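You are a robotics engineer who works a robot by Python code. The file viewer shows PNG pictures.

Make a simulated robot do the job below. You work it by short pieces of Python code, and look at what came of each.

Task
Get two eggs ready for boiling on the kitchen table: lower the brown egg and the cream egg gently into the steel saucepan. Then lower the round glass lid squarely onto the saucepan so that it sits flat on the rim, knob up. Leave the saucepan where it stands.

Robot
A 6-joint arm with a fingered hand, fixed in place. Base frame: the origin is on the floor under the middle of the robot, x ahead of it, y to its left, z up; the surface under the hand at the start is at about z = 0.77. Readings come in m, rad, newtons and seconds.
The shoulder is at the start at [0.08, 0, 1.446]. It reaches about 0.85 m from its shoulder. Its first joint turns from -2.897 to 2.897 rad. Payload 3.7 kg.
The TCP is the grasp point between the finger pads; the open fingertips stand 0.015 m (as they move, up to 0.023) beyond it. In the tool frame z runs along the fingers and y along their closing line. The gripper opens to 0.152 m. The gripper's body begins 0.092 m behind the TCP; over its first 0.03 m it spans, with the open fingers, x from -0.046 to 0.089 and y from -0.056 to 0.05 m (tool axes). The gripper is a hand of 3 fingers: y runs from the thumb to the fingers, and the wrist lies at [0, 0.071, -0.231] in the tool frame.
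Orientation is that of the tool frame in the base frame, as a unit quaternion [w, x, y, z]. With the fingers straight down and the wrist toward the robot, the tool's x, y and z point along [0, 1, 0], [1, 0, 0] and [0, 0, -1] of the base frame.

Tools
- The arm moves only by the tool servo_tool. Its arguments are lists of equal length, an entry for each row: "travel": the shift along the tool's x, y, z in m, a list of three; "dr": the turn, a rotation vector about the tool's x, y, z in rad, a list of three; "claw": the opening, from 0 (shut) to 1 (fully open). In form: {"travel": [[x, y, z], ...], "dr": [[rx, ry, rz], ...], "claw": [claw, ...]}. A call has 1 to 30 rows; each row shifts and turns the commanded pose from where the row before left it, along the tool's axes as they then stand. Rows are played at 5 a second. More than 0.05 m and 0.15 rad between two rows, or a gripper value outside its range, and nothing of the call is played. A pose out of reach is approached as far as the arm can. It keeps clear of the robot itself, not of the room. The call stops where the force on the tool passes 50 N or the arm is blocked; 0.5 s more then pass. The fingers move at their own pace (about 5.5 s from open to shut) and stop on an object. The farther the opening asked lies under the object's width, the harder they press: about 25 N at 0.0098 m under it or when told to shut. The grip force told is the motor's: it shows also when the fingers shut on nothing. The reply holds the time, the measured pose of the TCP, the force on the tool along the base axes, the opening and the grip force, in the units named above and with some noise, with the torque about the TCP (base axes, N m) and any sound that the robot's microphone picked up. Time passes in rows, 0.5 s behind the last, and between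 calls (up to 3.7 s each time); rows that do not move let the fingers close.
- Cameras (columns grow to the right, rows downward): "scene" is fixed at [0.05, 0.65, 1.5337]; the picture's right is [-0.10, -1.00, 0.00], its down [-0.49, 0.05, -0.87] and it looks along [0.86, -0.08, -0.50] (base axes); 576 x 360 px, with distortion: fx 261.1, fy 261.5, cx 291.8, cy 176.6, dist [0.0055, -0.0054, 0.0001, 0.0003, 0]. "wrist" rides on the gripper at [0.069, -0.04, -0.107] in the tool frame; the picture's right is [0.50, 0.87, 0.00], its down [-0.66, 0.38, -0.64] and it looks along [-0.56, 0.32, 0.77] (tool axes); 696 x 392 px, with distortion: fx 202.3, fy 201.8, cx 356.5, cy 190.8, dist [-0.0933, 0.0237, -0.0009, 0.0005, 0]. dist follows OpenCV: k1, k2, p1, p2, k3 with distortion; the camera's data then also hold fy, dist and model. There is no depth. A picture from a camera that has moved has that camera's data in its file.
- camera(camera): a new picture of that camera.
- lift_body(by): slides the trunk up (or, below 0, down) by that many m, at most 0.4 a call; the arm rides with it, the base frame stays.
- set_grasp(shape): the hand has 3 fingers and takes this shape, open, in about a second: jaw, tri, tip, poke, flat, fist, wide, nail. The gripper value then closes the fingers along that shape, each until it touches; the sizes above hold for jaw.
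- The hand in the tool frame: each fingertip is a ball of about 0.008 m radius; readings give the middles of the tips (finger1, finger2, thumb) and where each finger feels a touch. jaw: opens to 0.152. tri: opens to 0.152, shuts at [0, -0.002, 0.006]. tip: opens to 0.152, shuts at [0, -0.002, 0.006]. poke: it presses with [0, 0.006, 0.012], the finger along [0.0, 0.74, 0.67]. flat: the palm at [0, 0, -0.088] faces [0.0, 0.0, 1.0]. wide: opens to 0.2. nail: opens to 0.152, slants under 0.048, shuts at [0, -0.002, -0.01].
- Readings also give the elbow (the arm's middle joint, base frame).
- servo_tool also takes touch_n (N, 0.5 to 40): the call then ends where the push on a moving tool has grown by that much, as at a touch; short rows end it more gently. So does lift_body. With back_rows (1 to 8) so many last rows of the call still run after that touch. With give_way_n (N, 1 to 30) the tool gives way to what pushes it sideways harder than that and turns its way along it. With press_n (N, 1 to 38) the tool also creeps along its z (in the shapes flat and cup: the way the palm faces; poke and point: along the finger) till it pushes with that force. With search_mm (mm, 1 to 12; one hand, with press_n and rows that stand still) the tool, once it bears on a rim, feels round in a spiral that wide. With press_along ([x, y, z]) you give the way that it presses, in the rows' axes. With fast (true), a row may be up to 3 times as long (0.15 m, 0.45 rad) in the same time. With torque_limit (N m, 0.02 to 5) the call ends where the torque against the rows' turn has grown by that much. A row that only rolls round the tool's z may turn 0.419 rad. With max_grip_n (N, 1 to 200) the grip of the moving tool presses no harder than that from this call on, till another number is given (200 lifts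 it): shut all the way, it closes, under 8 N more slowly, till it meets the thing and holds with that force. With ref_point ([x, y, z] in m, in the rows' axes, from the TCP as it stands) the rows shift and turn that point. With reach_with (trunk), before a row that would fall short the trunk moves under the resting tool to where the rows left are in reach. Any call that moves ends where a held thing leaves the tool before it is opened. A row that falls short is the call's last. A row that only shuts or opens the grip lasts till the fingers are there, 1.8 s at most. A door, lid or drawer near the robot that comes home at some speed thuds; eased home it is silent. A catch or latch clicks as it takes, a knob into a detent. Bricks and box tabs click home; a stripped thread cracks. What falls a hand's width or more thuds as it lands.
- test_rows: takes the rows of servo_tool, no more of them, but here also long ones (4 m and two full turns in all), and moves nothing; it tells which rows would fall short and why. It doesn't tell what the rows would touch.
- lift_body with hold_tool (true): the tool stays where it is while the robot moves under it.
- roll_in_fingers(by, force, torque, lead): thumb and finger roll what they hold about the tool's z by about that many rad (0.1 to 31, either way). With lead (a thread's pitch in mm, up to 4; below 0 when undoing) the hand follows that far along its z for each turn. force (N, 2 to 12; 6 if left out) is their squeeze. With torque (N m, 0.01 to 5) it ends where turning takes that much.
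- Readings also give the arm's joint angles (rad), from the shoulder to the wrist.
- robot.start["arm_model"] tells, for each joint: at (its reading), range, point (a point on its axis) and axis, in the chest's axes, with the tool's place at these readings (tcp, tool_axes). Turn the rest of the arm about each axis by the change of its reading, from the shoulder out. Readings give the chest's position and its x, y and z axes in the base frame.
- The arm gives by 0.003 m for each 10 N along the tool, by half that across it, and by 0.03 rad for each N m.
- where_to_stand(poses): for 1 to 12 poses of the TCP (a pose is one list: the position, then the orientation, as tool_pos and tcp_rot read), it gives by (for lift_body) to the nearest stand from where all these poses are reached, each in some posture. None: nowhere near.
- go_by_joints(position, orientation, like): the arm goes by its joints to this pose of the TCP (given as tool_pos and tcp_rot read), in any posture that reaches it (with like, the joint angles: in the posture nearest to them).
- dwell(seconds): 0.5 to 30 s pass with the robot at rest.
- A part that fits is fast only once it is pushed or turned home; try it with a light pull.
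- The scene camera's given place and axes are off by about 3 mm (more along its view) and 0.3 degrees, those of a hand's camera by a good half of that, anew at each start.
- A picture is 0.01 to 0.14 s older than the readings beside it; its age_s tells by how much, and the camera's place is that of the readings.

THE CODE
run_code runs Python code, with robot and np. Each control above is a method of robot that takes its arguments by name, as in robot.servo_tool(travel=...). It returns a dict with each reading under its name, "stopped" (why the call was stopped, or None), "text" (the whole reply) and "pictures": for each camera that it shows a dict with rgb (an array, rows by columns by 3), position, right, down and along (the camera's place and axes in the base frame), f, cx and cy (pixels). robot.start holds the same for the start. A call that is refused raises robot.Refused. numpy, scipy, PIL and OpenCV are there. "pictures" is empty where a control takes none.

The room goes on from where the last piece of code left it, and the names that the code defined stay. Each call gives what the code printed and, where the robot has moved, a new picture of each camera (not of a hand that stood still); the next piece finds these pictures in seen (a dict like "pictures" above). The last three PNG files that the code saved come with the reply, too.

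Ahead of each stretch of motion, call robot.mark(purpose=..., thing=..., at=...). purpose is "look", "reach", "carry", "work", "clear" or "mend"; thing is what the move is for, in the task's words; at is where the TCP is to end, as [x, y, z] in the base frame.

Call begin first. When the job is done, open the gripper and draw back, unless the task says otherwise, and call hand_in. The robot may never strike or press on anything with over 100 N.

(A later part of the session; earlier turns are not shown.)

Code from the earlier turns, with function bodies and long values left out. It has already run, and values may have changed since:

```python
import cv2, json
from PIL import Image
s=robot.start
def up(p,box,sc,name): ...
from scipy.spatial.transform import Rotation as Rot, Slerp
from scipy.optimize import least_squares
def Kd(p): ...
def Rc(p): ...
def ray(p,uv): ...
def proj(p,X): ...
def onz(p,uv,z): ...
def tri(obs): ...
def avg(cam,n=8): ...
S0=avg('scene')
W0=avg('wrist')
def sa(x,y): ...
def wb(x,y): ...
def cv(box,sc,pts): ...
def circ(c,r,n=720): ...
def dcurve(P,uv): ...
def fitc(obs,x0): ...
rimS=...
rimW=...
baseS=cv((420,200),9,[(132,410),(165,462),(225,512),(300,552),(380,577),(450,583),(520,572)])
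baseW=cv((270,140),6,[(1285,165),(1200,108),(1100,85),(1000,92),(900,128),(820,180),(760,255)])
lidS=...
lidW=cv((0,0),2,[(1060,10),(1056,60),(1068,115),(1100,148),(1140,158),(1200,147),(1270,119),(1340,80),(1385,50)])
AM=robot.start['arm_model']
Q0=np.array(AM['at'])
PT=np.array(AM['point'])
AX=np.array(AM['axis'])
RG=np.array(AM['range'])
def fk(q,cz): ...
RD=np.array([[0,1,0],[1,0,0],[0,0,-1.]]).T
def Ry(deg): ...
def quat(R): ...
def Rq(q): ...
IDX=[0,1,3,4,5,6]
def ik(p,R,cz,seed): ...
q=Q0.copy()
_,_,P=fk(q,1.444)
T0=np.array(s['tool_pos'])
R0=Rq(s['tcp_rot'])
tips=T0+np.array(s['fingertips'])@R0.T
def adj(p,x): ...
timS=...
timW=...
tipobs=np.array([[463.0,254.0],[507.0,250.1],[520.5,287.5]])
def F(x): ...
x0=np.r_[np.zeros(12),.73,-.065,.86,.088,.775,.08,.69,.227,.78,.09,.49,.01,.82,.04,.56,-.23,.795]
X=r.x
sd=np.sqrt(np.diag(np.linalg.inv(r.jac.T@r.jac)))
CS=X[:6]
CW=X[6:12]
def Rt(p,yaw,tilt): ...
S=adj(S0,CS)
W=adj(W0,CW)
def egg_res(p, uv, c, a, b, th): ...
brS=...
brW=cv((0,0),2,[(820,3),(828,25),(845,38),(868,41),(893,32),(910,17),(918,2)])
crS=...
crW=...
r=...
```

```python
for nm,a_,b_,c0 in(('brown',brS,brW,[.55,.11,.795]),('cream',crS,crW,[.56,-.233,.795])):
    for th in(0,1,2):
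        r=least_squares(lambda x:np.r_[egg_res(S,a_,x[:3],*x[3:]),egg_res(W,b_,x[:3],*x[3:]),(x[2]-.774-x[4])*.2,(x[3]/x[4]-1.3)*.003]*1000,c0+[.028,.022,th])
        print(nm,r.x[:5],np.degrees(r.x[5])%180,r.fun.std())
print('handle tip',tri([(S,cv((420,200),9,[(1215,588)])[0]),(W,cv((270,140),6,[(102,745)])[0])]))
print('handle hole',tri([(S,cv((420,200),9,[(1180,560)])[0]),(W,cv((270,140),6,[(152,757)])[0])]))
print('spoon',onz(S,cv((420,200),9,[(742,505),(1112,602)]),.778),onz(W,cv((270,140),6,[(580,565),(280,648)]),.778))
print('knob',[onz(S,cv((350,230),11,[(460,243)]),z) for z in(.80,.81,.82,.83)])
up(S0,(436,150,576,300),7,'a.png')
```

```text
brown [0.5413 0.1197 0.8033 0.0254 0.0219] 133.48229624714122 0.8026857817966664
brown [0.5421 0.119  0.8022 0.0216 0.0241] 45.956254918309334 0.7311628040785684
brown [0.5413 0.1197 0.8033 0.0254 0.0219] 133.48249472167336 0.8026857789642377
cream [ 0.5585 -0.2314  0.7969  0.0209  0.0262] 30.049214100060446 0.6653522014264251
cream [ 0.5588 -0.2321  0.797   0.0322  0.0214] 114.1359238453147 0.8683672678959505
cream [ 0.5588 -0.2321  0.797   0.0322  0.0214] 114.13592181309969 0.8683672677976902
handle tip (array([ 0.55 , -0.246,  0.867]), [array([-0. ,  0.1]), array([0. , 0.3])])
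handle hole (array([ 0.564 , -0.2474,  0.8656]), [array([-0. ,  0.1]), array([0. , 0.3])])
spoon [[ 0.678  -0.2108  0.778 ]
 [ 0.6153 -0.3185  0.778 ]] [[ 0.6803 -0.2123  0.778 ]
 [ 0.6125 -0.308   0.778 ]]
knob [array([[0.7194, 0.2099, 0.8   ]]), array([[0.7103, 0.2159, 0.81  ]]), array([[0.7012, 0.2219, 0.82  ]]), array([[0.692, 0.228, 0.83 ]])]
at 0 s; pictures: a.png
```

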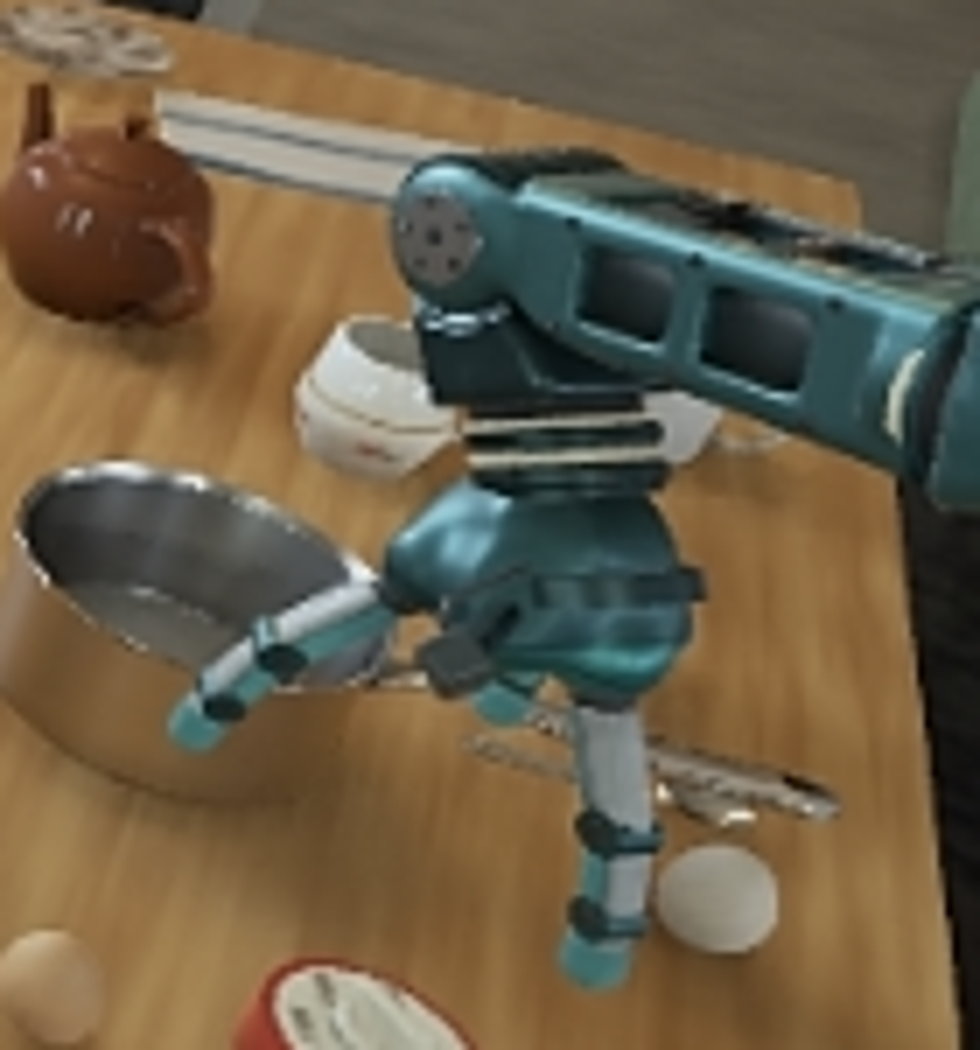

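```python
from scipy.interpolate import PchipInterpolator
last=robot.start
def pose(r=None):
    r=r or last; return np.array(r['tool_pos'],float),Rq(r['tcp_rot'])
def torows(ps,Rs,cl):
    tr=[];dr=[]
    for i in range(1,len(ps)):
        tr.append((Rs[i-1].T@(ps[i]-ps[i-1])).tolist());dr.append(Rot.from_matrix(Rs[i-1].T@Rs[i]).as_rotvec().tolist())
    cl=[float(cl)]*len(tr) if np.isscalar(cl) else [float(c) for c in cl]
    return dict(travel=tr,dr=dr,claw=cl)
def ease(n,a=.25,b=.25):
    t=(np.arange(n)+.5)/n; v=np.minimum(1,np.minimum(t/a,(1-t)/b)); return np.r_[0,np.cumsum(v)/v.sum()]
def line(p1,R1,n,a=.25,b=.25,start=None):
    p0,R0=start or pose();u=ease(n,a,b);rv=Rot.from_matrix(R1@R0.T).as_rotvec()
    return [p0+(np.array(p1)-p0)*x for x in u],[Rot.from_rotvec(rv*x).as_matrix()@R0 for x in u]
def mx(rows): return np.linalg.norm(rows['travel'],axis=1).max().round(4),np.linalg.norm(rows['dr'],axis=1).max().round(3),len(rows['claw'])
def go(rows,**k):
    global last
    last=robot.servo_tool(**rows,**k);print(last['text']);return last
CL=lambda w:w/0.152
ps,Rs=line([.545,.116,.895],Ry(-142),22,.2,.2)
rows1=torows(ps,Rs,CL(.088));print(mx(rows1));print(robot.test_rows(**rows1)['text'])
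for off in(.25,.28,.31):
  for tilt in(0,5,10):
    wp=[([.545,.116,.895],Ry(-142)),([.545,.116,.797+off],Ry(-142)),([.545,.116,.92+off],Ry(-142))]
    for p in([.735,-.05,.92],[.735,-.05,.80],[.735,-.05,.92],[.69,.23,.92],[.69,.23,.82]): wp.append((np.array(p)+[0,0,off],Rt(p,-160,tilt)))
    P=[pose()[0]]+[np.array(w[0]) for w in wp];RR=[pose()[1]]+[w[1] for w in wp]
    print(off,tilt,robot.test_rows(**torows(P,RR,.5))['text'])
```

```text
(np.float64(0.0074), np.float64(0.141), 22)
every row is in reach
fingertips at the last pose, as now bent (base frame): [[0.556, 0.033, 0.889], [0.466, 0.148, 0.889], [0.611, 0.168, 0.889]]
0.25 0 would fall short: row 5 (row 5: the arm is stretched; short by 0.018 m and 0.0 rad; another posture of the arm reaches the last pose; with reach_with the robot looks for a place from which the rows are in reach)
fingertips at the last pose, as now bent (base frame): [[0.705, 0.147, 1.064], [0.61, 0.258, 1.064], [0.753, 0.284, 1.064]]
0.25 5 every row is in reach
fingertips at the last pose, as now bent (base frame): [[0.706, 0.147, 1.063], [0.611, 0.258, 1.059], [0.754, 0.285, 1.071]]
0.25 10 every row is in reach
fingertips at the last pose, as now bent (base frame): [[0.706, 0.147, 1.062], [0.612, 0.259, 1.053], [0.753, 0.284, 1.078]]
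0.28 0 every row is in reach
fingertips at the last pose, as now bent (base frame): [[0.705, 0.147, 1.094], [0.61, 0.258, 1.094], [0.753, 0.284, 1.094]]
0.28 5 every row is in reach
fingertips at the last pose, as now bent (base frame): [[0.706, 0.147, 1.093], [0.611, 0.258, 1.089], [0.754, 0.285, 1.101]]
0.28 10 every row is in reach
fingertips at the last pose, as now bent (base frame): [[0.706, 0.147, 1.092], [0.612, 0.259, 1.083], [0.753, 0.284, 1.108]]
0.31 0 would fall short: row 3 (row 3: joint 5 at its end (1 is at the shoulder); short by 0.015 m and 0.0 rad; another posture of the arm reaches the last pose; with reach_with the robot looks for a place from which the rows are in reach)
fingertips at the last pose, as now bent (base frame): [[0.705, 0.147, 1.124], [0.61, 0.258, 1.124], [0.753, 0.284, 1.124]]
0.31 5 would fall short: row 3 (row 3: joint 5 at its end (1 is at the shoulder); short by 0.015 m and 0.0 rad; another posture of the arm reaches the last pose; with reach_with the robot looks for a place from which the rows are in reach)
fingertips at the last pose, as now bent (base frame): [[0.706, 0.147, 1.123], [0.611, 0.258, 1.119], [0.754, 0.285, 1.131]]
0.31 10 would fall short: row 3 (row 3: joint 5 at its end (1 is at the shoulder); short by 0.015 m and 0.0 rad; another posture of the arm reaches the last pose; with reach_with the robot looks for a place from which the rows are in reach)
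fingertips at the last pose, as now bent (base frame): [[0.706, 0.147, 1.122], [0.612, 0.259, 1.113], [0.753, 0.284, 1.138]]
at 0 s; pictures: scene, wrist
```

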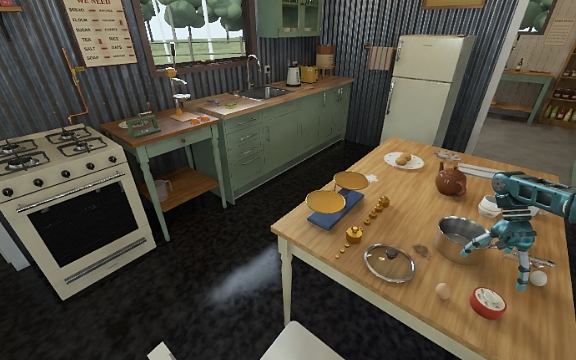

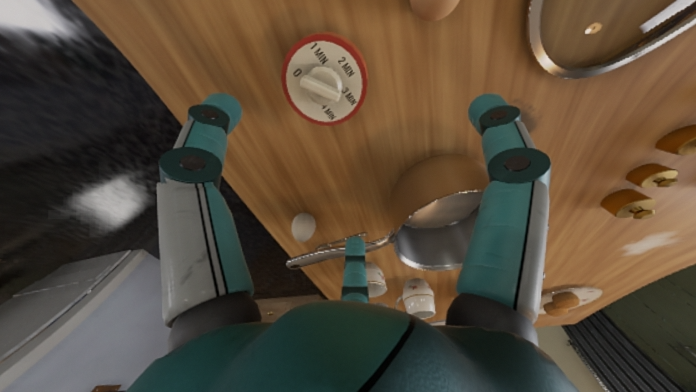

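```python
robot.mark(purpose='reach',thing='brown egg',at=[.545,.116,.798])
go(rows1)
S1=avg('scene',6);W1=avg('wrist',6)
up(S1,(346,170,576,330),6,'a.png');up(W1,(0,0,696,392),2,'b.png')
```

```text
clock: 4.9
tool_pos: [0.5443, 0.116, 0.8951]
tcp_rot: [-0.003, 0.897, -0.441, 0.001]
wrist_force: [-0.2, -0.2, -0.1]
ft_torque: [0.02, -0.03, -0.01]
grip_width: 0.0887
grip_force: 0.0
shape: jaw
fingertips: [[0.0451, 0.0263, 0.0061], [-0.0444, 0.0265, 0.0061], [0.0003, -0.0526, 0.0055]]
joint angles: [-0.176, 0.351, 0.0, 1.307, 0.353, -1.042, 2.58]
elbow: [0.2292, 0.0283, 1.1346]
joints allow a turn about the tool's z of: [0.175, -1.571]
trunk travel left (down, up): [-0.806, 0.034]
chest position: [-0.0004, 0.0002, 1.444]
chest axes: [[1.0, 0.0, -0.0001], [0.0, 1.0, 0.0], [0.0001, 0.0, 1.0]]
at 5 s; pictures: scene, wrist, a.png, b.png
```

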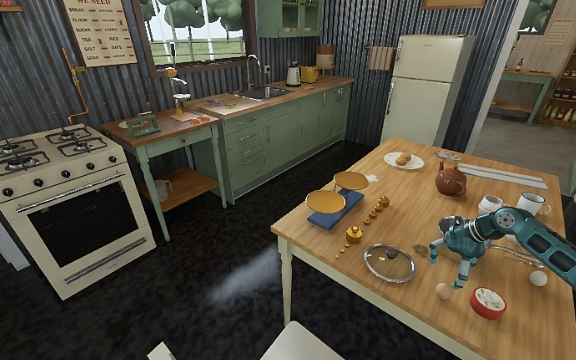

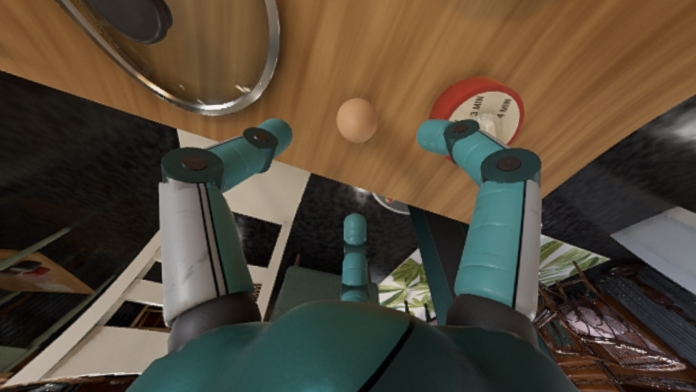

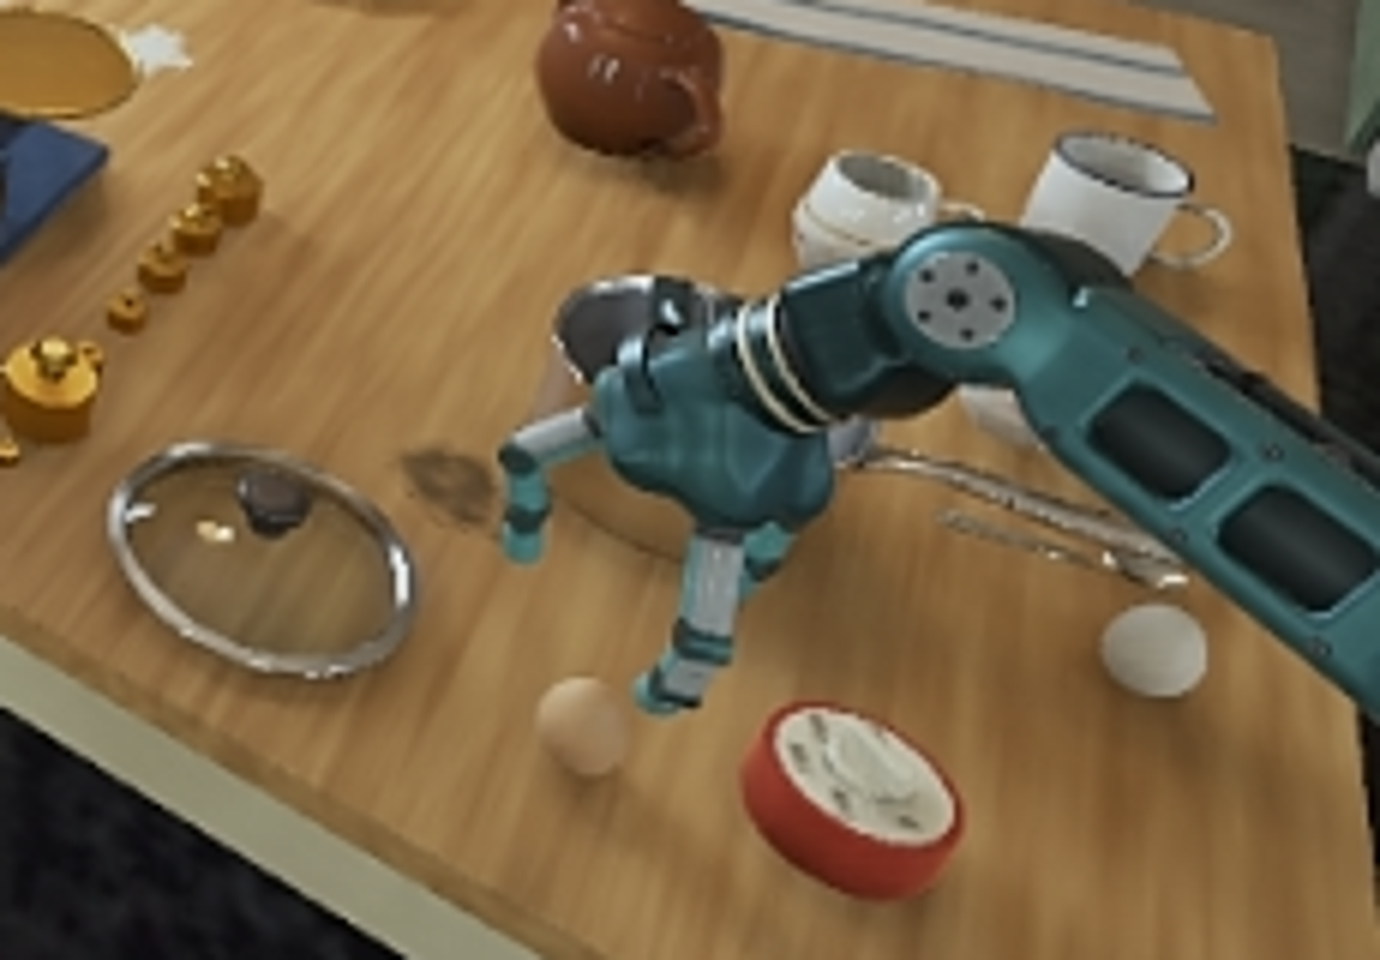

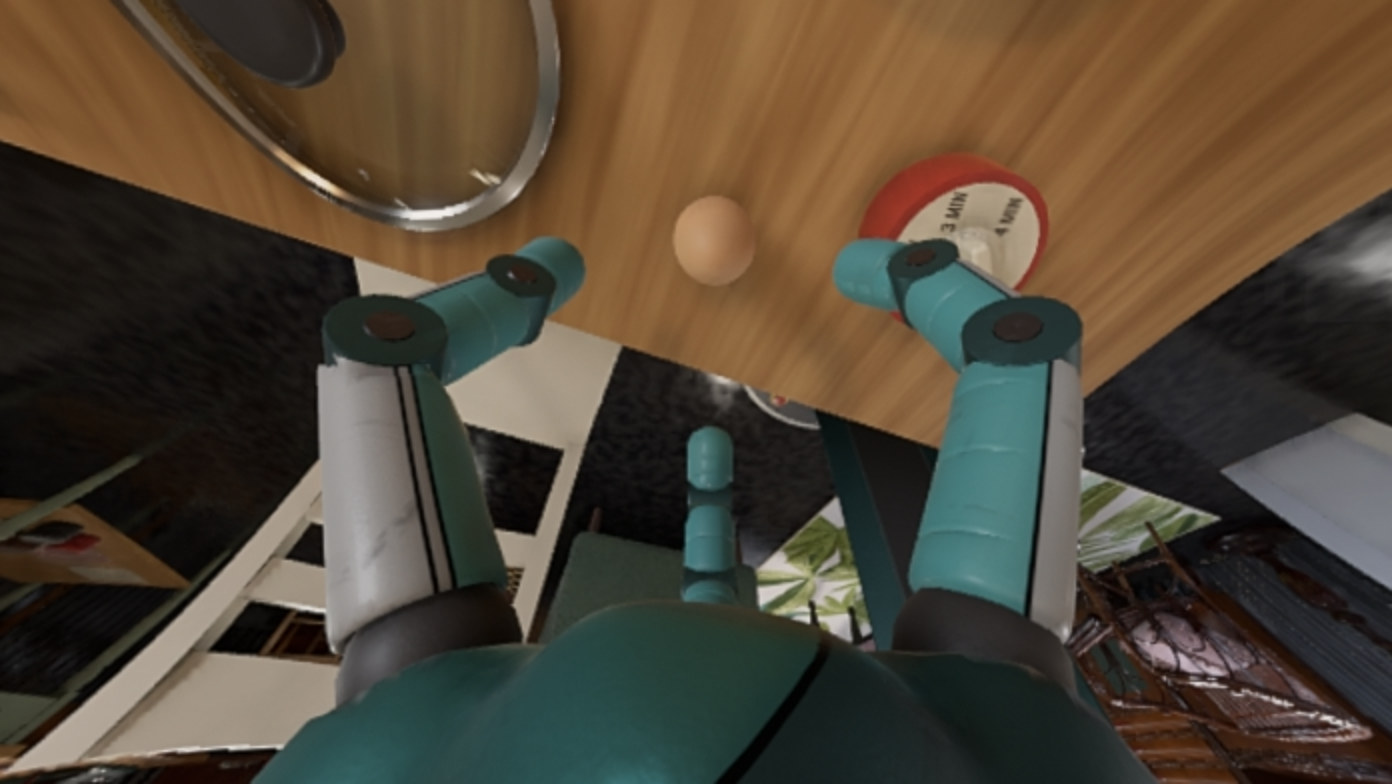

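```python
def totool(p,T,R):
    q=dict(p);q['position']=R.T@(p['position']-T)
    for k in('right','down','along'):q[k]=R.T@p[k]
    return q
Wt=totool(W1,*pose());print(Wt['position'],Rc(Wt))
def onplane(p,uv,n,d):
    r=ray(p,uv);return p['position']+r*((d-p['position']@n)/(r@n))[:,None]
for hw in(.009,.011,.013):
    print(hw,'open',onplane(Wt,[wb(385,325),wb(420,228),wb(318,330),wb(442,322)],np.array([1,0,0]),hw)[:,1:].ravel())
    print(hw,'.088',onplane(Wt,[wb(388,326),wb(520,274),wb(323,332),wb(446,325)],np.array([1,0,0]),hw)[:,1:].ravel())
print('outer edge of first link',onplane(Wt,[wb(318,370),wb(330,640)],np.array([1,0,0]),-.008))
up(W1,(130,90,400,380),4,'a.png');up(S1,(420,210,500,300),12,'b.png')
T1,R1=pose()
print(proj(adj(S1,CS),T1+np.array(last['fingertips'])@R1.T))
```

```text
[ 0.0678 -0.0417 -0.1065] [[ 0.5002  0.8659 -0.0007]
 [-0.6632  0.3825 -0.6433]
 [-0.5568  0.3222  0.7657]]
0.009 open [-0.0735 -0.0495 -0.0852 -0.017  -0.0799 -0.0559 -0.0668 -0.0433]
0.009 .088 [-0.073  -0.0495 -0.0614 -0.0172 -0.0792 -0.056  -0.0659 -0.0436]
0.011 open [-0.0724 -0.0514 -0.0837 -0.02   -0.0786 -0.0577 -0.0659 -0.0454]
0.011 .088 [-0.072  -0.0514 -0.0608 -0.0202 -0.0779 -0.0577 -0.065  -0.0457]
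0.013 open [-0.0713 -0.0534 -0.0822 -0.0231 -0.0773 -0.0594 -0.0651 -0.0476]
0.013 .088 [-0.0709 -0.0533 -0.0601 -0.0233 -0.0766 -0.0594 -0.0642 -0.0479]
outer edge of first link [[-0.008  -0.0848 -0.0506]
 [-0.008  -0.0569 -0.0911]]
[[466.1562 267.9916]
 [455.8803 285.2565]
 [433.8254 260.975 ]]
at 5 s; pictures: a.png, b.png
```

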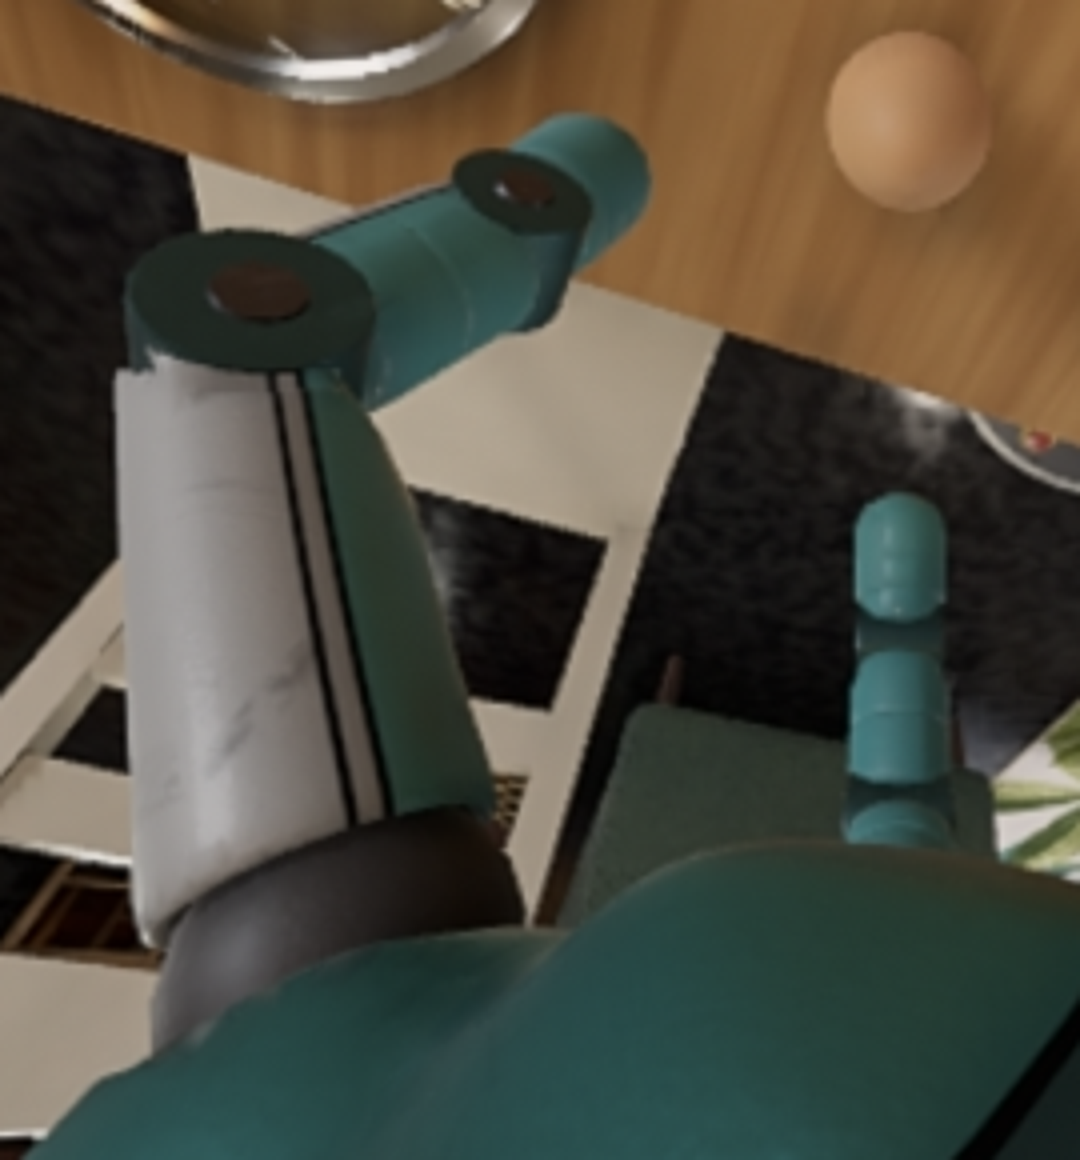

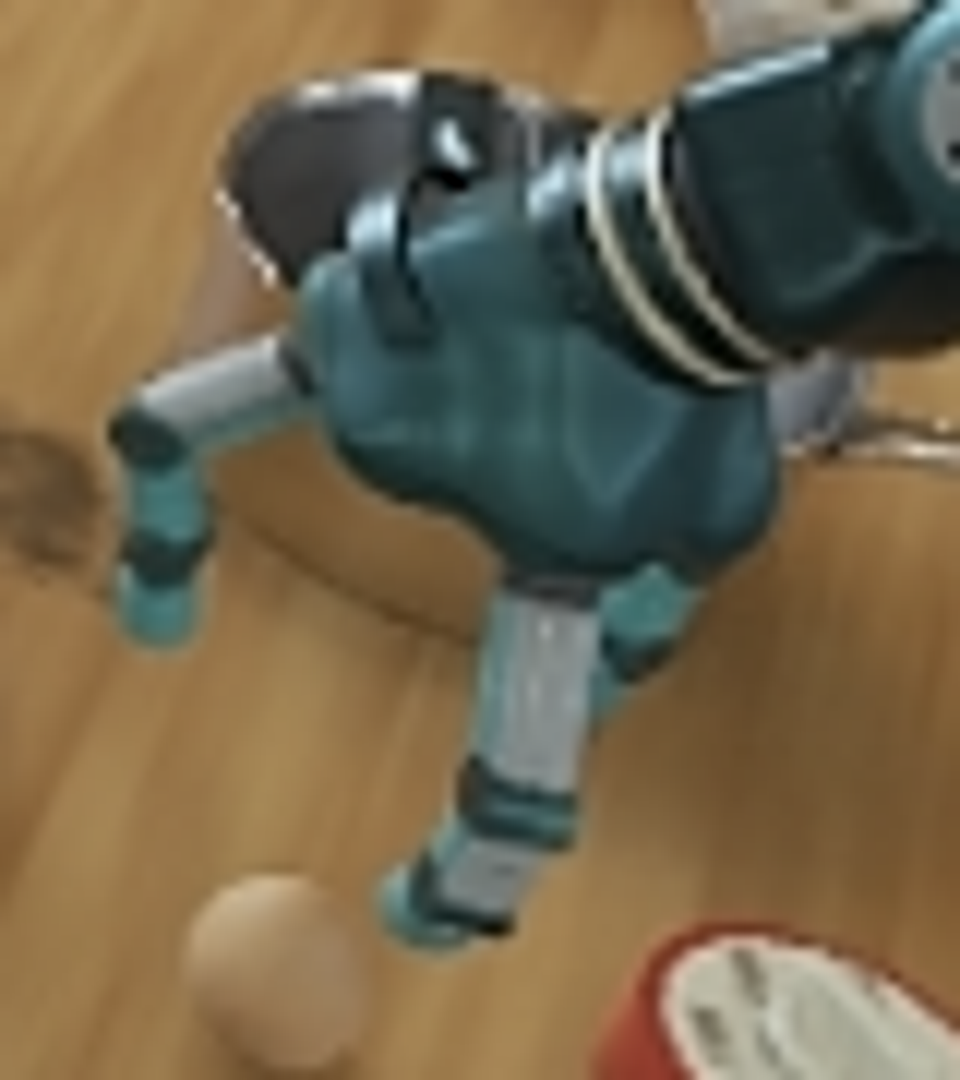

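```python
for i in range(3):
    p=robot.camera(camera='wrist')['pictures']['wrist'];print(p['position'],p['along'])
print(totool(W0,T0,R0)['position'], fk(np.array(last['joint angles']),1.444)[0])
from scipy.ndimage import map_coordinates,gaussian_filter
def snap(p,P,w=2.5,sig=.6,closed=True):
    im=gaussian_filter(p['rgb'].astype(float),(sig,sig,0));P=np.array(P,float)
    Tn=(np.roll(P,-1,0)-np.roll(P,1,0)) if closed else np.gradient(P,axis=0)
    N=np.c_[Tn[:,1],-Tn[:,0]];N/=np.linalg.norm(N,axis=1)[:,None];ss=np.arange(-w,w+.01,.1);out=[];st=[]
    for u,n in zip(P,N):
        q=u+ss[:,None]*n;v=np.stack([map_coordinates(im[...,c],[q[:,1],q[:,0]],order=3,mode='nearest') for c in range(3)],1)
        g=np.linalg.norm(np.gradient(v,axis=0),axis=1);i=g.argmax();out.append(q[i]);st.append(g[i]*10)
    return np.array(out),np.array(st)
def show(p,box,sc,name,pts=(),curves=()):
    im=np.array(Image.fromarray(p['rgb']).crop(box).resize(((box[2]-box[0])*sc,(box[3]-box[1])*sc),Image.BICUBIC))
    f=lambda P:((np.array(P)-box[:2]+.5)*sc-.5)
    for P in curves: cv2.polylines(im,[(np.clip(f(P),-1e4,1e4)*16).astype(np.int32)],False,(0,255,0),1,cv2.LINE_AA,4)
    for P in pts:
        for u in f(P): cv2.circle(im,(int(round(u[0])),int(round(u[1]))),2,(255,0,255),-1)
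    Image.fromarray(im).save(name)
t=np.linspace(0,2*np.pi,20,endpoint=False)
brW1,_=snap(W1,np.c_[357+20.5*np.cos(t),120+22.5*np.sin(t)])
brS2,_=snap(S0,brS,1.2);crS2,_=snap(S0,crS,1.2);crW2,_=snap(W0,crW,1.2);brW2,_=snap(W0,brW,1.5,closed=False)
lidW1,_=snap(W1,cv((0,0),2,[(120,11),(165,61),(215,110),(270,158),(325,198),(380,224),(430,232),(480,221),(520,192),(548,145),(560,85),(556,20)]),1.2,closed=False)
show(W1,(40,0,400,160),4,'a.png',[brW1,lidW1])
def F(x):
    S=adj(S0,x[:6]);W=adj(W0,x[6:12]);V=adj(W1,x[6:12]);px,py,rz,rr,tz,br,lx,ly,lz,lr,tx,ty,tzz,tr=x[12:26];e=x[26:31];g=x[31:36]
    o=[x[:3]/0.005,x[3:6]/0.003,x[6:9]/0.003,x[9:12]/0.002]
    for p,a,b,c,d in((S,rimS,baseS,lidS,timS),(W,rimW,baseW,lidW,timW)):
        o+=[dcurve(proj(p,circ([px,py,rz],rr)),a)/.6,dcurve(proj(p,circ([px,py,tz+.003],br)),b)/1.,dcurve(proj(p,circ([lx,ly,lz],lr)),c)/1,dcurve(proj(p,circ([tx,ty,tzz],tr)),d)/.6]
    o+=[dcurve(proj(V,circ([lx,ly,lz],lr)),lidW1)/1,(proj(S,tips)-tipobs).ravel()/.6]
    for p,uv,q,sg in((S,brS2,e,.001),(W,brW2,e,.0007),(V,brW1,e,.0005),(S,crS2,g,.001),(W,crW2,g,.0007)):
        o.append(egg_res(p,uv,np.array([q[0],q[1],tz+q[3]]),*q[2:])/sg)
    return np.concatenate(o)
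r=least_squares(F,np.r_[X[:26],.545,.116,.026,.022,2.3,.559,-.232,.03,.022,2.],x_scale=.001);X2=r.x
sd=np.sqrt(np.diag(np.linalg.inv(r.jac.T@r.jac)))
print(X2[:12]);print(X2[12:26]);print(X2[26:]);print(sd[12:]);print(np.abs(r.fun).max(),r.fun.std())
```

```text
[0.6182 0.0873 1.0018] [-0.5918  0.2476 -0.7672]
[0.6182 0.0873 1.0018] [-0.5918  0.2476 -0.7672]
[0.6182 0.0873 1.0018] [-0.5918  0.2476 -0.7672]
[ 0.0696 -0.0401 -0.1079] [0.5444 0.1163 0.8932]
[ 0.0025 -0.0029 -0.0005 -0.0007  0.0034  0.0026 -0.0011  0.0009  0.0028  0.0028  0.0021  0.0004]
[ 0.7335 -0.0674  0.8657  0.0866  0.7751  0.0823  0.692   0.2276  0.7814  0.0904  0.4961  0.0008  0.8106  0.0386]
[ 0.545   0.1159  0.0207  0.0224  1.5003  0.5597 -0.2352  0.0307  0.0214  1.8795]
[0.0018 0.0016 0.002  0.0006 0.0014 0.0018 0.0009 0.0011 0.0017 0.0006 0.0004 0.0005 0.0016 0.0003 0.0003 0.0003 0.0002 0.0002 0.0896 0.0008 0.0013 0.0009
 0.0003 0.0409]
4.168903576559475 0.8962768447227558
at 5 s; pictures: a.png
```

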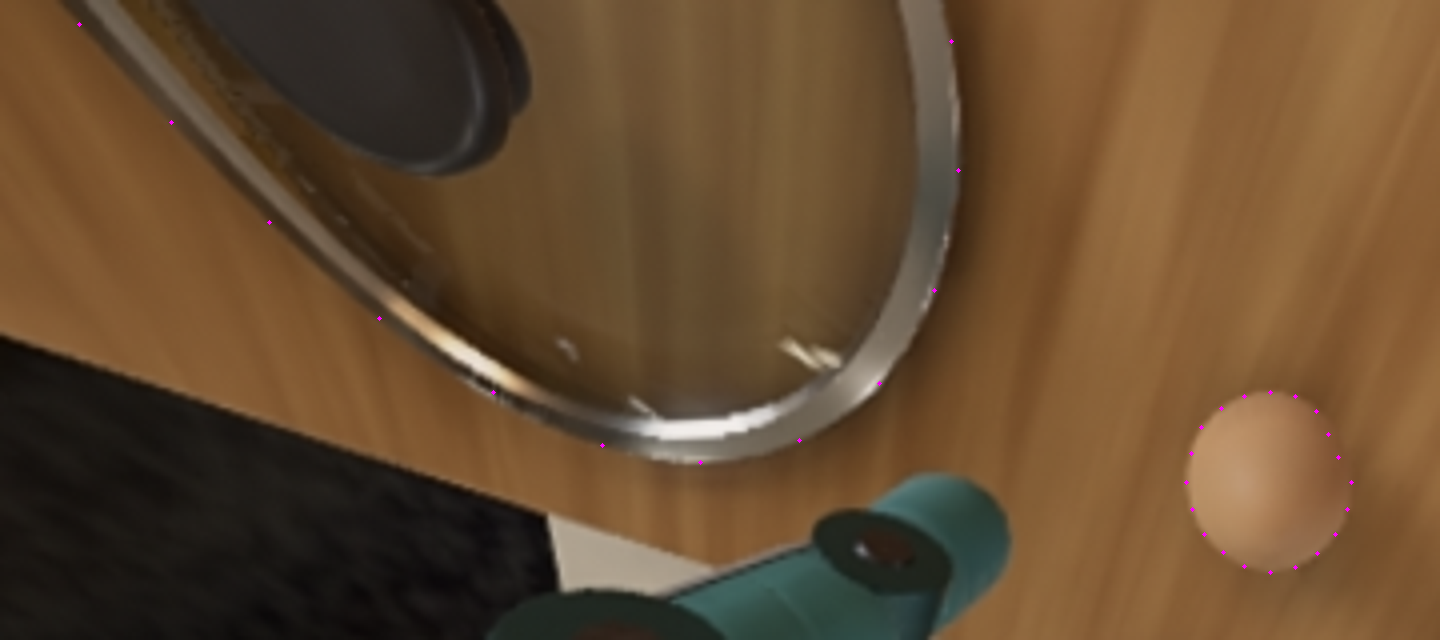

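```python
def sph_res(p,uv,c,a,b,ax=(0,0,1)):
    ax=np.array(ax,float);ax/=np.linalg.norm(ax);M=np.eye(3)/b+np.outer(ax,ax)*(1/a-1/b)
    o=M@(p['position']-c);d=ray(p,uv)@M.T;d/=np.linalg.norm(d,axis=1)[:,None]
    return (np.linalg.norm(np.cross(d,o),axis=1)-1)*b
def F(x):
    S=adj(S0,x[:6]);W=adj(W0,x[6:12]);V=adj(W1,x[6:12]);px,py,rz,rr,tz,br,lx,ly,lz,lr,tx,ty,tzz,tr=x[12:26];e=x[26:31];g=x[31:36]
    o=[x[:3]/0.005,x[3:6]/0.003,x[6:9]/0.003,x[9:12]/0.002]
    for p,a,b,c,d in((S,rimS,baseS,lidS,timS),(W,rimW,baseW,lidW,timW)):
        o+=[dcurve(proj(p,circ([px,py,rz],rr)),a)/.6,dcurve(proj(p,circ([px,py,tz+.003],br)),b)/1.,dcurve(proj(p,circ([lx,ly,lz],lr)),c)/1.5,dcurve(proj(p,circ([tx,ty,tzz],tr)),d)/.6]
    o+=[dcurve(proj(V,circ([lx,ly,lz],lr)),lidW1)/1.5,(proj(S,tips)-tipobs).ravel()/.6]
    for p,uv,q,sg in((S,brS2,e,.001),(W,brW2,e,.0007),(V,brW1,e,.0005),(S,crS2,g,.001),(W,crW2,g,.0007)):
        o.append(sph_res(p,uv,q[:3],*q[3:])/sg)
    return np.concatenate(o)
r=least_squares(F,np.r_[X[:26],.545,.116,.80,.028,.022,.559,-.232,.80,.028,.022],x_scale=.001);X2=r.x
sd=np.sqrt(np.diag(np.linalg.inv(r.jac.T@r.jac)))
print(X2[:12]);print(X2[12:26]);print(X2[26:]);print(sd[12:]);print(np.abs(r.fun).max(),r.fun.std())
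CS=X2[:6];CW=X2[6:12];S=adj(S0,CS);W=adj(W0,CW);V=adj(W1,CW)
for obs,q in(([(S,brS2),(W,brW2),(V,brW1)],X2[26:31]),([(S,crS2),(W,crW2)],X2[31:])):
    r=least_squares(lambda x:np.concatenate([sph_res(p,uv,x[:3],x[3],x[4],(x[5],x[6],1)) for p,uv in obs])*1000,np.r_[q,0,0]);print(r.x,r.fun.std())
```

```text
[ 0.0025 -0.0015 -0.0026  0.0007  0.002   0.0016 -0.      0.0007  0.0013  0.0026  0.0014  0.0007]
[ 0.7343 -0.068   0.8647  0.087   0.7731  0.0822  0.6922  0.2272  0.781   0.0902  0.496   0.0011  0.8107  0.0385]
[ 0.5457  0.1158  0.7968  0.0291  0.0207  0.5588 -0.2323  0.7972  0.0279  0.021 ]
[0.0024 0.0019 0.0025 0.0008 0.0031 0.0018 0.0012 0.0013 0.0021 0.0008 0.0004 0.0005 0.0017 0.0003 0.0003 0.0003 0.0014 0.001  0.0002 0.0012 0.0029 0.0027
 0.0006 0.0003]
3.3743980833962315 0.6942831431099653
[ 0.5458  0.1158  0.7969  0.0285  0.0207 -0.0656 -0.0566] 0.7077452568159106
[ 0.5587 -0.2323  0.7972  0.0281  0.0209  0.007   0.027 ] 0.44511871415895665
at 5 s; pictures: none, as the robot has not moved
```

```python
FB=np.array([.0385,-.100]);L1=.059;L23=.0603
FD=[np.array([.866,.5]),np.array([-.866,.5]),np.array([0,-1.])]
def knuckle(w):
    tip=np.array([w/2+.008,.006]);v=tip-FB;D=np.linalg.norm(v)
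    a=np.arctan2(v[0],v[1])+np.arccos(np.clip((L1**2+D**2-L23**2)/(2*L1*D),-1,1))
    return FB+L1*np.array([np.sin(a),np.cos(a)]),tip
def hand(w):
    k,tip=knuckle(w);sp=[]
    for d in FD:
        for u in np.linspace(0,1,7):
            q=k+(tip-k)*u;sp.append([*(d*q[0]),q[1],.0105-.0025*u])
            q=k+(FB-k)*u;sp.append([*(d*q[0]),q[1],.0105+.004*u])
        sp.append([*(d*.033),-.115,.024])
    sp+=[[0,0,-.125,.037],[.02,.025,-.125,.028],[-.02,.025,-.125,.028],[.075,-.043,-.114,.022],[0,.02,-.165,.042],[0,.045,-.2,.045],[0,.071,-.231,.045]]
    for a in np.arange(6)*np.pi/3: sp.append([.022*np.cos(a),.022*np.sin(a),-.103,.015])
    return np.array(sp)
PAN=np.array([.7343,-.068]);RIN=.080;ZR=.865;ZT=.771
def place(H,T,R): return T+H[:,:3]@R.T,H[:,3]
def c_pan(P,r):
    rad=np.linalg.norm(P[:,:2]-PAN,axis=1);dz=np.maximum(P[:,2]-ZR,0)
    d=np.where(dz>0,np.hypot(np.maximum(RIN-rad,0),dz),RIN-rad)
    return (d-r).min()
def c_seg(P,r,A,B,rr):
    D=B-A;t=np.clip((P-A)@D/(D@D),0,1);return (np.linalg.norm(P-A-t[:,None]*D,axis=1)-r-rr).min()
HT=np.array([.55,-.246,.866]);hd=(PAN-HT[:2])/np.linalg.norm(PAN-HT[:2]);hd=np.r_[hd,0];hn=np.array([-hd[1],hd[0],0])
def c_handle(P,r): return min(c_seg(P,r,HT+hd*.005+hn*s_,HT+hd*.17+hn*s_-[0,0,.012],.006) for s_ in(-.007,.007))
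def c_egg(P,r,e): return c_seg(P,r,e-[0,0,.007],e+[0,0,.007],.021)
def RL(yaw,lx,ly): # tips lean toward (lx,ly) degrees
    return Rot.from_rotvec(np.radians([ly,-lx,0])).as_matrix()@Ry(yaw)
def tcp_for(e,R,g=.005): return e-R[:,2]*g
A7=np.array(AM['tool_axes'])@AX[6];WP=np.array(AM['tool_axes'])@(PT[5]-np.array(AM['tcp']))
LU=np.linalg.norm(PT[3]-PT[1]);LF=np.linalg.norm(PT[5]-PT[3])
Hop=hand(.052);Hpk=hand(.070)
print(knuckle(.042),knuckle(.052),knuckle(.0887))
EB=X2[26:29].copy();EC=X2[31:34].copy()
seed=[0,1.1,0,.8,.3,-1.2,2.6]
def armm(T,R,cz):
    q,e=ik(T,R,cz,seed);return q,e
import itertools,time
t0=time.time()
def qm(T,R,cz):
    # analytic: reach margin (m) and wrist joints
    w=T+R@WP;sh=np.array([.08,0,cz]);v=w-sh;D=np.linalg.norm(v);az=np.arctan2(v[1],v[0]);el=np.arcsin(v[2]/D)
    Dc=min(D,LU+LF-1e-4);f=el+np.arccos((LF**2+Dc**2-LU**2)/(2*LF*Dc))+.133
    fx=np.array([np.cos(f)*np.cos(az),np.cos(f)*np.sin(az),np.sin(f)]);a7=R@A7
    j6=np.arccos(fx@a7);n=np.cross(fx,a7);n/=np.linalg.norm(n);xt=R[:,0]
    j7=np.arctan2(np.cross(n,xt)@a7,n@xt)%(2*np.pi)
    return LU+LF-D,j6,j7
print(qm(*pose(),1.444))
def ev(x,cz=1.164):
    y1,a1,b1,u1,v1,y2,a2,b2,u2,v2,yp=x
    Ra=RL(y1,a1,b1);Rb=RL(y2,a2,b2);Rp=Rot.from_euler('z',yp,degrees=True).as_matrix()@Rb
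    e1=np.r_[PAN+[u1/1e3,v1/1e3],.801];e2=np.r_[PAN+[u2/1e3,v2/1e3],.801]
    Pa=place(Hop,tcp_for(e1,Ra),Ra);Pb=place(Hop,tcp_for(e2,Rb),Rb);Pp=place(Hpk,tcp_for(EC,Rp),Rp);Pq=place(Hpk,tcp_for(EB,Ra),Ra)
    c=[c_pan(*Pa),c_pan(*Pb),c_egg(*Pb,e1),np.linalg.norm(e1-e2)-.042,c_handle(*Pp),(Pp[0][:,2]-Pp[1]).min()-ZT+.003,(Pq[0][:,2]-Pq[1]).min()-ZT+.003]
    pen=0;ms=[]
    for T,R in((e1,Ra),(e1+[0,0,.11],Ra),(e2,Rb),(e2+[0,0,.11],Rb),(EC,Rp),(EC-hd*.06+[0,0,.02],Rp)):
        m=qm(T,R,cz);ms.append(m);pen+=max(0,.006-m[0])+.1*max(0,m[1]-1.95)+.1*max(0,m[2]-2.93)
    return np.array(c),pen,np.array(ms)
from scipy.optimize import differential_evolution
for sd_ in range(3):
    r=differential_evolution(lambda x:(lambda c,p,m:-c.min()+p+2e-5*(np.hypot(x[1],x[2])+np.hypot(x[6],x[7])))(*ev(x)),[(-200,-100),(-10,40),(-40,40),(-50,50),(-50,50)]*2+[(-40,40)],seed=sd_,maxiter=120,popsize=8,polish=False,tol=1e-4,recombination=.9)
    c,p,m=ev(r.x);print(r.x.round(1),c,p,time.time()-t0)
```

```text
(array([ 0.0607, -0.0453]), array([0.029, 0.006])) (array([ 0.0635, -0.0466]), array([0.034, 0.006])) (array([ 0.0716, -0.0511]), array([0.0524, 0.006 ]))
(np.float64(0.0850045636028216), np.float64(1.0490970705361), np.float64(2.5797356339397886))
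[-136.6   23.7   19.8   23.    24.9 -170.4    2.1  -20.3    0.1  -19.2   39.8] [0.0077 0.0077 0.0079 0.0077 0.0077 0.0077 0.0077] 0.0 5.444081544876099
[-172.5   -2.3  -22.9   -9.8  -23.5 -148.6   20.1   18.    27.1   14.   -39.8] [0.0057 0.0057 0.0059 0.0107 0.0057 0.0076 0.0076] 0.0 10.764922618865967
[-137.6   24.5   20.9   23.8   25.5 -170.1    2.2  -20.2    0.4  -19.1   39.8] [0.0079 0.0078 0.0078 0.0084 0.0078 0.0078 0.0079] 0.0 16.04436182975769
at 5 s; pictures: none, as the robot has not moved
```

```python
def cost(x):
    c,p,m=ev(x[:11],x[11]);return -c.min()+p+2e-5*(np.hypot(x[1],x[2])+np.hypot(x[6],x[7]))-.03*np.minimum(c,.02).sum()
t0=time.time();sols=[]
for b1,b2 in(((0,40),(-40,5)),((-40,5),(0,40))):
  for yp in((-90,-30),(-30,15),(15,70),(70,150)):
    r=differential_evolution(cost,[(-200,-70),(-10,40),b1,(-50,50),(-50,50),(-200,-70),(-10,40),b2,(-50,50),(-50,50),yp,(1.14,1.22)],seed=1,maxiter=200,popsize=8,polish=False,tol=1e-4,recombination=.9)
    c,p,m=ev(r.x[:11],r.x[11]);sols.append(r.x);print(r.x.round(2),c,round(p,4))
```

```text
[-135.18   22.51   22.37   22.23   26.26 -167.33   -0.68  -21.5    -2.11  -21.55  -30.05    1.14] [0.0082 0.0082 0.0082 0.0116 0.0082 0.009  0.0086] 0.0
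[-134.8    18.69   17.68   17.85   23.68 -150.34    9.74  -21.67   10.99  -24.57   14.71    1.15] [0.0061 0.0061 0.0062 0.0067 0.0061 0.0061 0.0101] 0.0
[-173.17    5.66   18.53    5.59   18.74 -164.41    3.82  -24.73    4.51  -28.93   27.15    1.16] [0.0057 0.0057 0.0057 0.0057 0.0057 0.0057 0.0057] 0.0
[-167.49   16.86   14.91   19.81   19.52 -169.54    3.24  -26.59   -9.35  -27.04   70.      1.22] [0.0041 0.0041 0.0047 0.0129 0.0061 0.0041 0.0058] 0.0
[ -90.63   32.15  -20.51   29.93  -25.34 -160.85    6.41   18.87    2.18   13.45  -30.02    1.14] [0.0057 0.0057 0.0057 0.0057 0.0174 0.0057 0.006 ] 0.0
[-173.29   -4.22  -22.44  -11.69  -23.39 -150.08   18.44   20.46   25.94   15.06  -30.      1.14] [0.0055 0.0056 0.0059 0.0118 0.0055 0.0055 0.0086] 0.0
[-120.93   17.78  -31.98   21.49  -30.14 -172.88    3.18   17.8     1.07   14.6    15.02    1.14] [0.0072 0.0072 0.0072 0.0072 0.0113 0.0072 0.0072] 0.0
[-155.42   34.82    4.92   35.6    25.25 -176.57   12.21    0.44    7.03   -5.11   70.      1.22] [-0.0004 -0.0004 -0.0002 -0.0003  0.0057  0.0154  0.002 ] 0.004
at 5 s; pictures: none, as the robot has not moved
```

```python
def cost2(x):
    c,p,m=ev(x,1.164);c=c+[0,0,0,.002,-.006,0,0];return -c.min()+p+1e-5*(np.hypot(x[1],x[2])+np.hypot(x[6],x[7]))-.03*np.minimum(c,.02).sum()
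for sd_ in(0,1):
    r=differential_evolution(cost2,[(-150,-80),(0,40),(-40,-10),(0,50),(-50,0),(-185,-150),(-10,20),(0,30),(-20,20),(0,30),(-40,-10)],seed=sd_,maxiter=250,popsize=8,polish=False,tol=1e-4,recombination=.9)
    c,p,m=ev(r.x);print(r.x.round(1),c,round(p,4));print(m)
x=r.x;Ra=RL(*x[:3])
for yp in(0,20,-20):
  Rp=Rot.from_euler('z',yp,degrees=True).as_matrix()@Ra
  for cz in(1.444,1.164):
    q,e=ik(EB,Rp,cz,seed);print(yp,cz,q.round(2),e,fk(q,cz)[2][[3,5]].ravel())
Rp=Rot.from_euler('z',x[10],degrees=True).as_matrix()@RL(*x[5:8]);q,e=ik(EC,Rp,1.164,seed);print(q.round(2),e,fk(q,1.164)[2][[3,5]].ravel())
```

```text
[-117.6   19.6  -30.9   23.2  -28.8 -173.8    5.1   17.     3.    13.8  -17.9] [0.0072 0.0072 0.0072 0.0052 0.0188 0.0072 0.0072] 0.0
[[0.0173 1.1032 1.7581]
 [0.0366 1.4116 1.8169]
 [0.006  0.9309 2.7362]
 [0.024  1.2318 2.93  ]
 [0.1202 1.4243 2.9282]
 [0.1319 1.545  2.8759]]
[-104.9   25.9  -25.8   23.2  -28.8 -173.8    5.1   17.     3.    13.8  -17.8] [0.0072 0.0072 0.0072 0.0052 0.0188 0.0072 0.0072] 0.0
[[0.0251 1.2238 1.4935]
 [0.0446 1.5102 1.5928]
 [0.006  0.9309 2.7361]
 [0.024  1.2318 2.9299]
 [0.1201 1.4245 2.9273]
 [0.1318 1.5452 2.875 ]]
0 1.444 [-0.41  0.34  0.    0.84  0.04 -0.55  2.01] 1.6854484609324286e-11 [0.2149 0.0584 1.1341 0.4252 0.1494 1.003 ]
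0 1.164 [-0.41  0.37  0.    1.92  0.02 -1.65  2.05] 1.1684753405393579e-14 [0.2227 0.0617 0.8582 0.4252 0.1494 1.003 ]
20 1.444 [-0.3   0.26  0.    0.97  0.44 -0.71  1.32] 6.7734680596784e-10 [0.1967 0.0363 1.1235 0.421  0.1061 1.003 ]
20 1.164 [-0.3   0.32  0.    1.99  0.29 -1.74  1.72] 1.5680327561108773e-13 [0.2147 0.0419 0.8513 0.421  0.1061 1.003 ]
-20 1.444 [-0.48  0.53  0.    0.49 -0.5  -0.48  2.84] 1.4507430671930888e-10 [0.2612 0.0939 1.1683 0.444  0.1886 1.003 ]
-20 1.164 [-0.48  0.45  0.    1.77 -0.22 -1.62  2.38] 6.951018000815758e-09 [0.2403 0.0831 0.8724 0.444  0.1886 1.003 ]
[ 0.64  0.59  0.    1.53  0.52 -1.42  2.93] 8.671996142328976e-13 [ 0.2569 -0.1314  0.9011  0.4505 -0.2752  1.0084]
at 5 s; pictures: none, as the robot has not moved
```

```python
robot.mark(purpose='reach',thing='brown egg',at=[.543,.118,.802])
last=robot.lift_body(by=-.28,hold_tool=True);print(last['text'])
def Rlean(yaw,az,th): return RL(yaw,th*np.cos(np.radians(az)),th*np.sin(np.radians(az)))
RA=Rlean(-117,-57,34)
EB=np.array([.5457,.1158,.7975]);TA=tcp_for(EB,RA,.006)
def bez(P,n,a=.25,b=.25):
    P=np.array(P,float);from scipy.special import comb
    t=np.linspace(0,1,400);k=len(P)-1;C=sum(comb(k,i)*(t**i*(1-t)**(k-i))[:,None]*P[i] for i in range(k+1))
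    L=np.r_[0,np.cumsum(np.linalg.norm(np.diff(C,axis=0),axis=1))];u=ease(n,a,b)
    return [np.array([np.interp(x*L[-1],L,C[:,j]) for j in range(3)]) for x in u],u
def rots(R0,R1,u,u0=0,u1=1):
    rv=Rot.from_matrix(R1@R0.T).as_rotvec();s_=np.clip((np.array(u)-u0)/(u1-u0),0,1)
    if u0>0 or u1<1: s_=.5*s_+.5*s_*s_*(3-2*s_)
    return [Rot.from_rotvec(rv*x).as_matrix()@R0 for x in s_]
pre=TA-RA[:,2]*.02+[0,0,.015]
ps,Rs=line(pre,RA,10)
rows=torows(ps,Rs,CL(.068));print(mx(rows),robot.test_rows(**rows)['text'])
H=hand(.068);print([round(c_egg(*place(H,p,R),EB),4) for p,R in zip(ps,Rs)],[round(c_egg(*place(H,pre+(TA-pre)*u,RA),EB),4) for u in np.linspace(0,1,6)])
```

```text
clock: 9.5
tool_pos: [0.5444, 0.1172, 0.8961]
tcp_rot: [-0.003, 0.898, -0.441, 0.001]
wrist_force: [-0.6, 0.6, 0.1]
ft_torque: [-0.03, -0.02, 0.02]
grip_width: 0.0887
grip_force: 0.0
shape: jaw
fingertips: [[0.0451, 0.0263, 0.0061], [-0.0444, 0.0265, 0.0061], [0.0003, -0.0526, 0.0055]]
joint angles: [-0.176, 0.682, 0.0, 1.887, 0.323, -1.908, 2.873]
elbow: [0.3207, 0.043, 0.928]
trunk travel left (down, up): [-0.526, 0.314]
chest position: [0.0005, 0.0006, 1.1661]
chest axes: [[1.0, 0.0, -0.0002], [0.0, 1.0, 0.0], [0.0002, 0.0, 1.0]]
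(np.float64(0.0083), np.float64(0.097), 10) every row is in reach
fingertips at the last pose, as now bent (base frame): [[0.563, 0.088, 0.857], [0.489, 0.117, 0.814], [0.565, 0.167, 0.813]]
[np.float64(0.0655), np.float64(0.0645), np.float64(0.0601), np.float64(0.0519), np.float64(0.0442), np.float64(0.0372), np.float64(0.0309), np.float64(0.0254), np.float64(0.0212), np.float64(0.0195), np.float64(0.019)] [np.float64(0.019), np.float64(0.0164), np.float64(0.0146), np.float64(0.0131), np.float64(0.0108), np.float64(0.0095)]
at 9 s; pictures: scene, wrist
```

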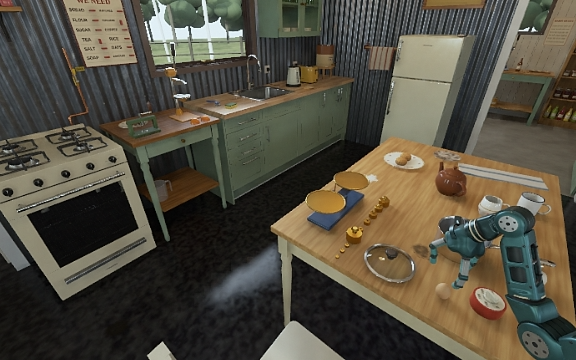

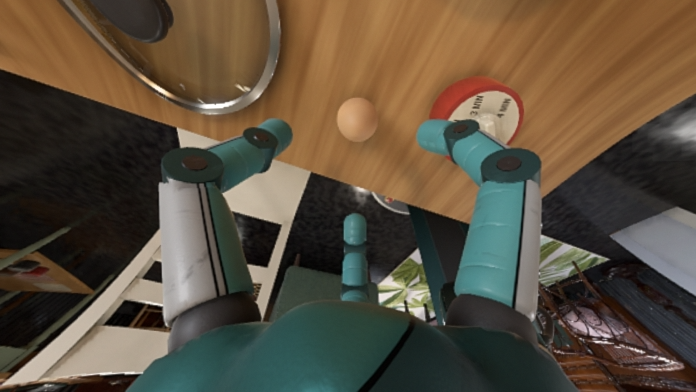

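```python
go(rows);r2=last
W2=avg('wrist',4);S2=avg('scene',6)
def sil(p,c,a=.0285,b=.0207,ax=(0,0,1),n=24):
    ax=np.array(ax,float);ax/=np.linalg.norm(ax);M=np.eye(3)/b+np.outer(ax,ax)*(1/a-1/b);o=M@(p['position']-c);d=np.linalg.norm(o);o/=d
    u=np.cross(o,[1,0,0.1]);u/=np.linalg.norm(u);v=np.cross(o,u);t=np.linspace(0,2*np.pi,n,endpoint=False)
    P=o/d+np.sqrt(1-1/d**2)*(np.outer(np.cos(t),u)+np.outer(np.sin(t),v))
    return proj(p,c+P@np.linalg.inv(M).T)
V2=adj(W2,CW);c_=sil(V2,X2[26:29]);brW3,st=snap(W2,c_,4)
show(W2,(230,80,480,260),5,'a.png',[brW3],[c_]);up(S2,(380,210,520,330),8,'b.png')
obs=[(S,brS2),(W,brW2),(V,brW1),(V2,brW3)]
r=least_squares(lambda x:np.concatenate([sph_res(p,uv,x[:3],x[3],x[4],(x[5],x[6],1)) for p,uv in obs])*1000,np.r_[X2[26:31],0,0]);print(r.x,r.fun.std())
```

```text
clock: 11.7
tool_pos: [0.5368, 0.1265, 0.8319]
tcp_rot: [0.205, 0.93, -0.221, 0.21]
wrist_force: [-0.3, 1.0, -0.4]
ft_torque: [0.0, -0.01, 0.02]
grip_width: 0.0673
grip_force: 0.0
shape: jaw
fingertips: [[0.036, 0.0213, 0.0058], [-0.0359, 0.0204, 0.0059], [-0.0003, -0.0424, 0.0064]]
joint angles: [-0.466, 0.478, 0.0, 1.897, -0.103, -1.772, 2.272]
elbow: [0.2471, 0.0841, 0.8803]
joints allow a turn about the tool's z of: [0.698, -0.349]
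trunk travel left (down, up): [-0.526, 0.314]
chest position: [0.0003, 0.0006, 1.1662]
chest axes: [[1.0, 0.0, 0.0], [0.0, 1.0, -0.0001], [0.0, 0.0001, 1.0]]
[ 0.5456  0.1157  0.7973  0.0284  0.0207 -0.0528 -0.0128] 0.7596074643749887
at 12 s; pictures: scene, wrist, a.png, b.png
```

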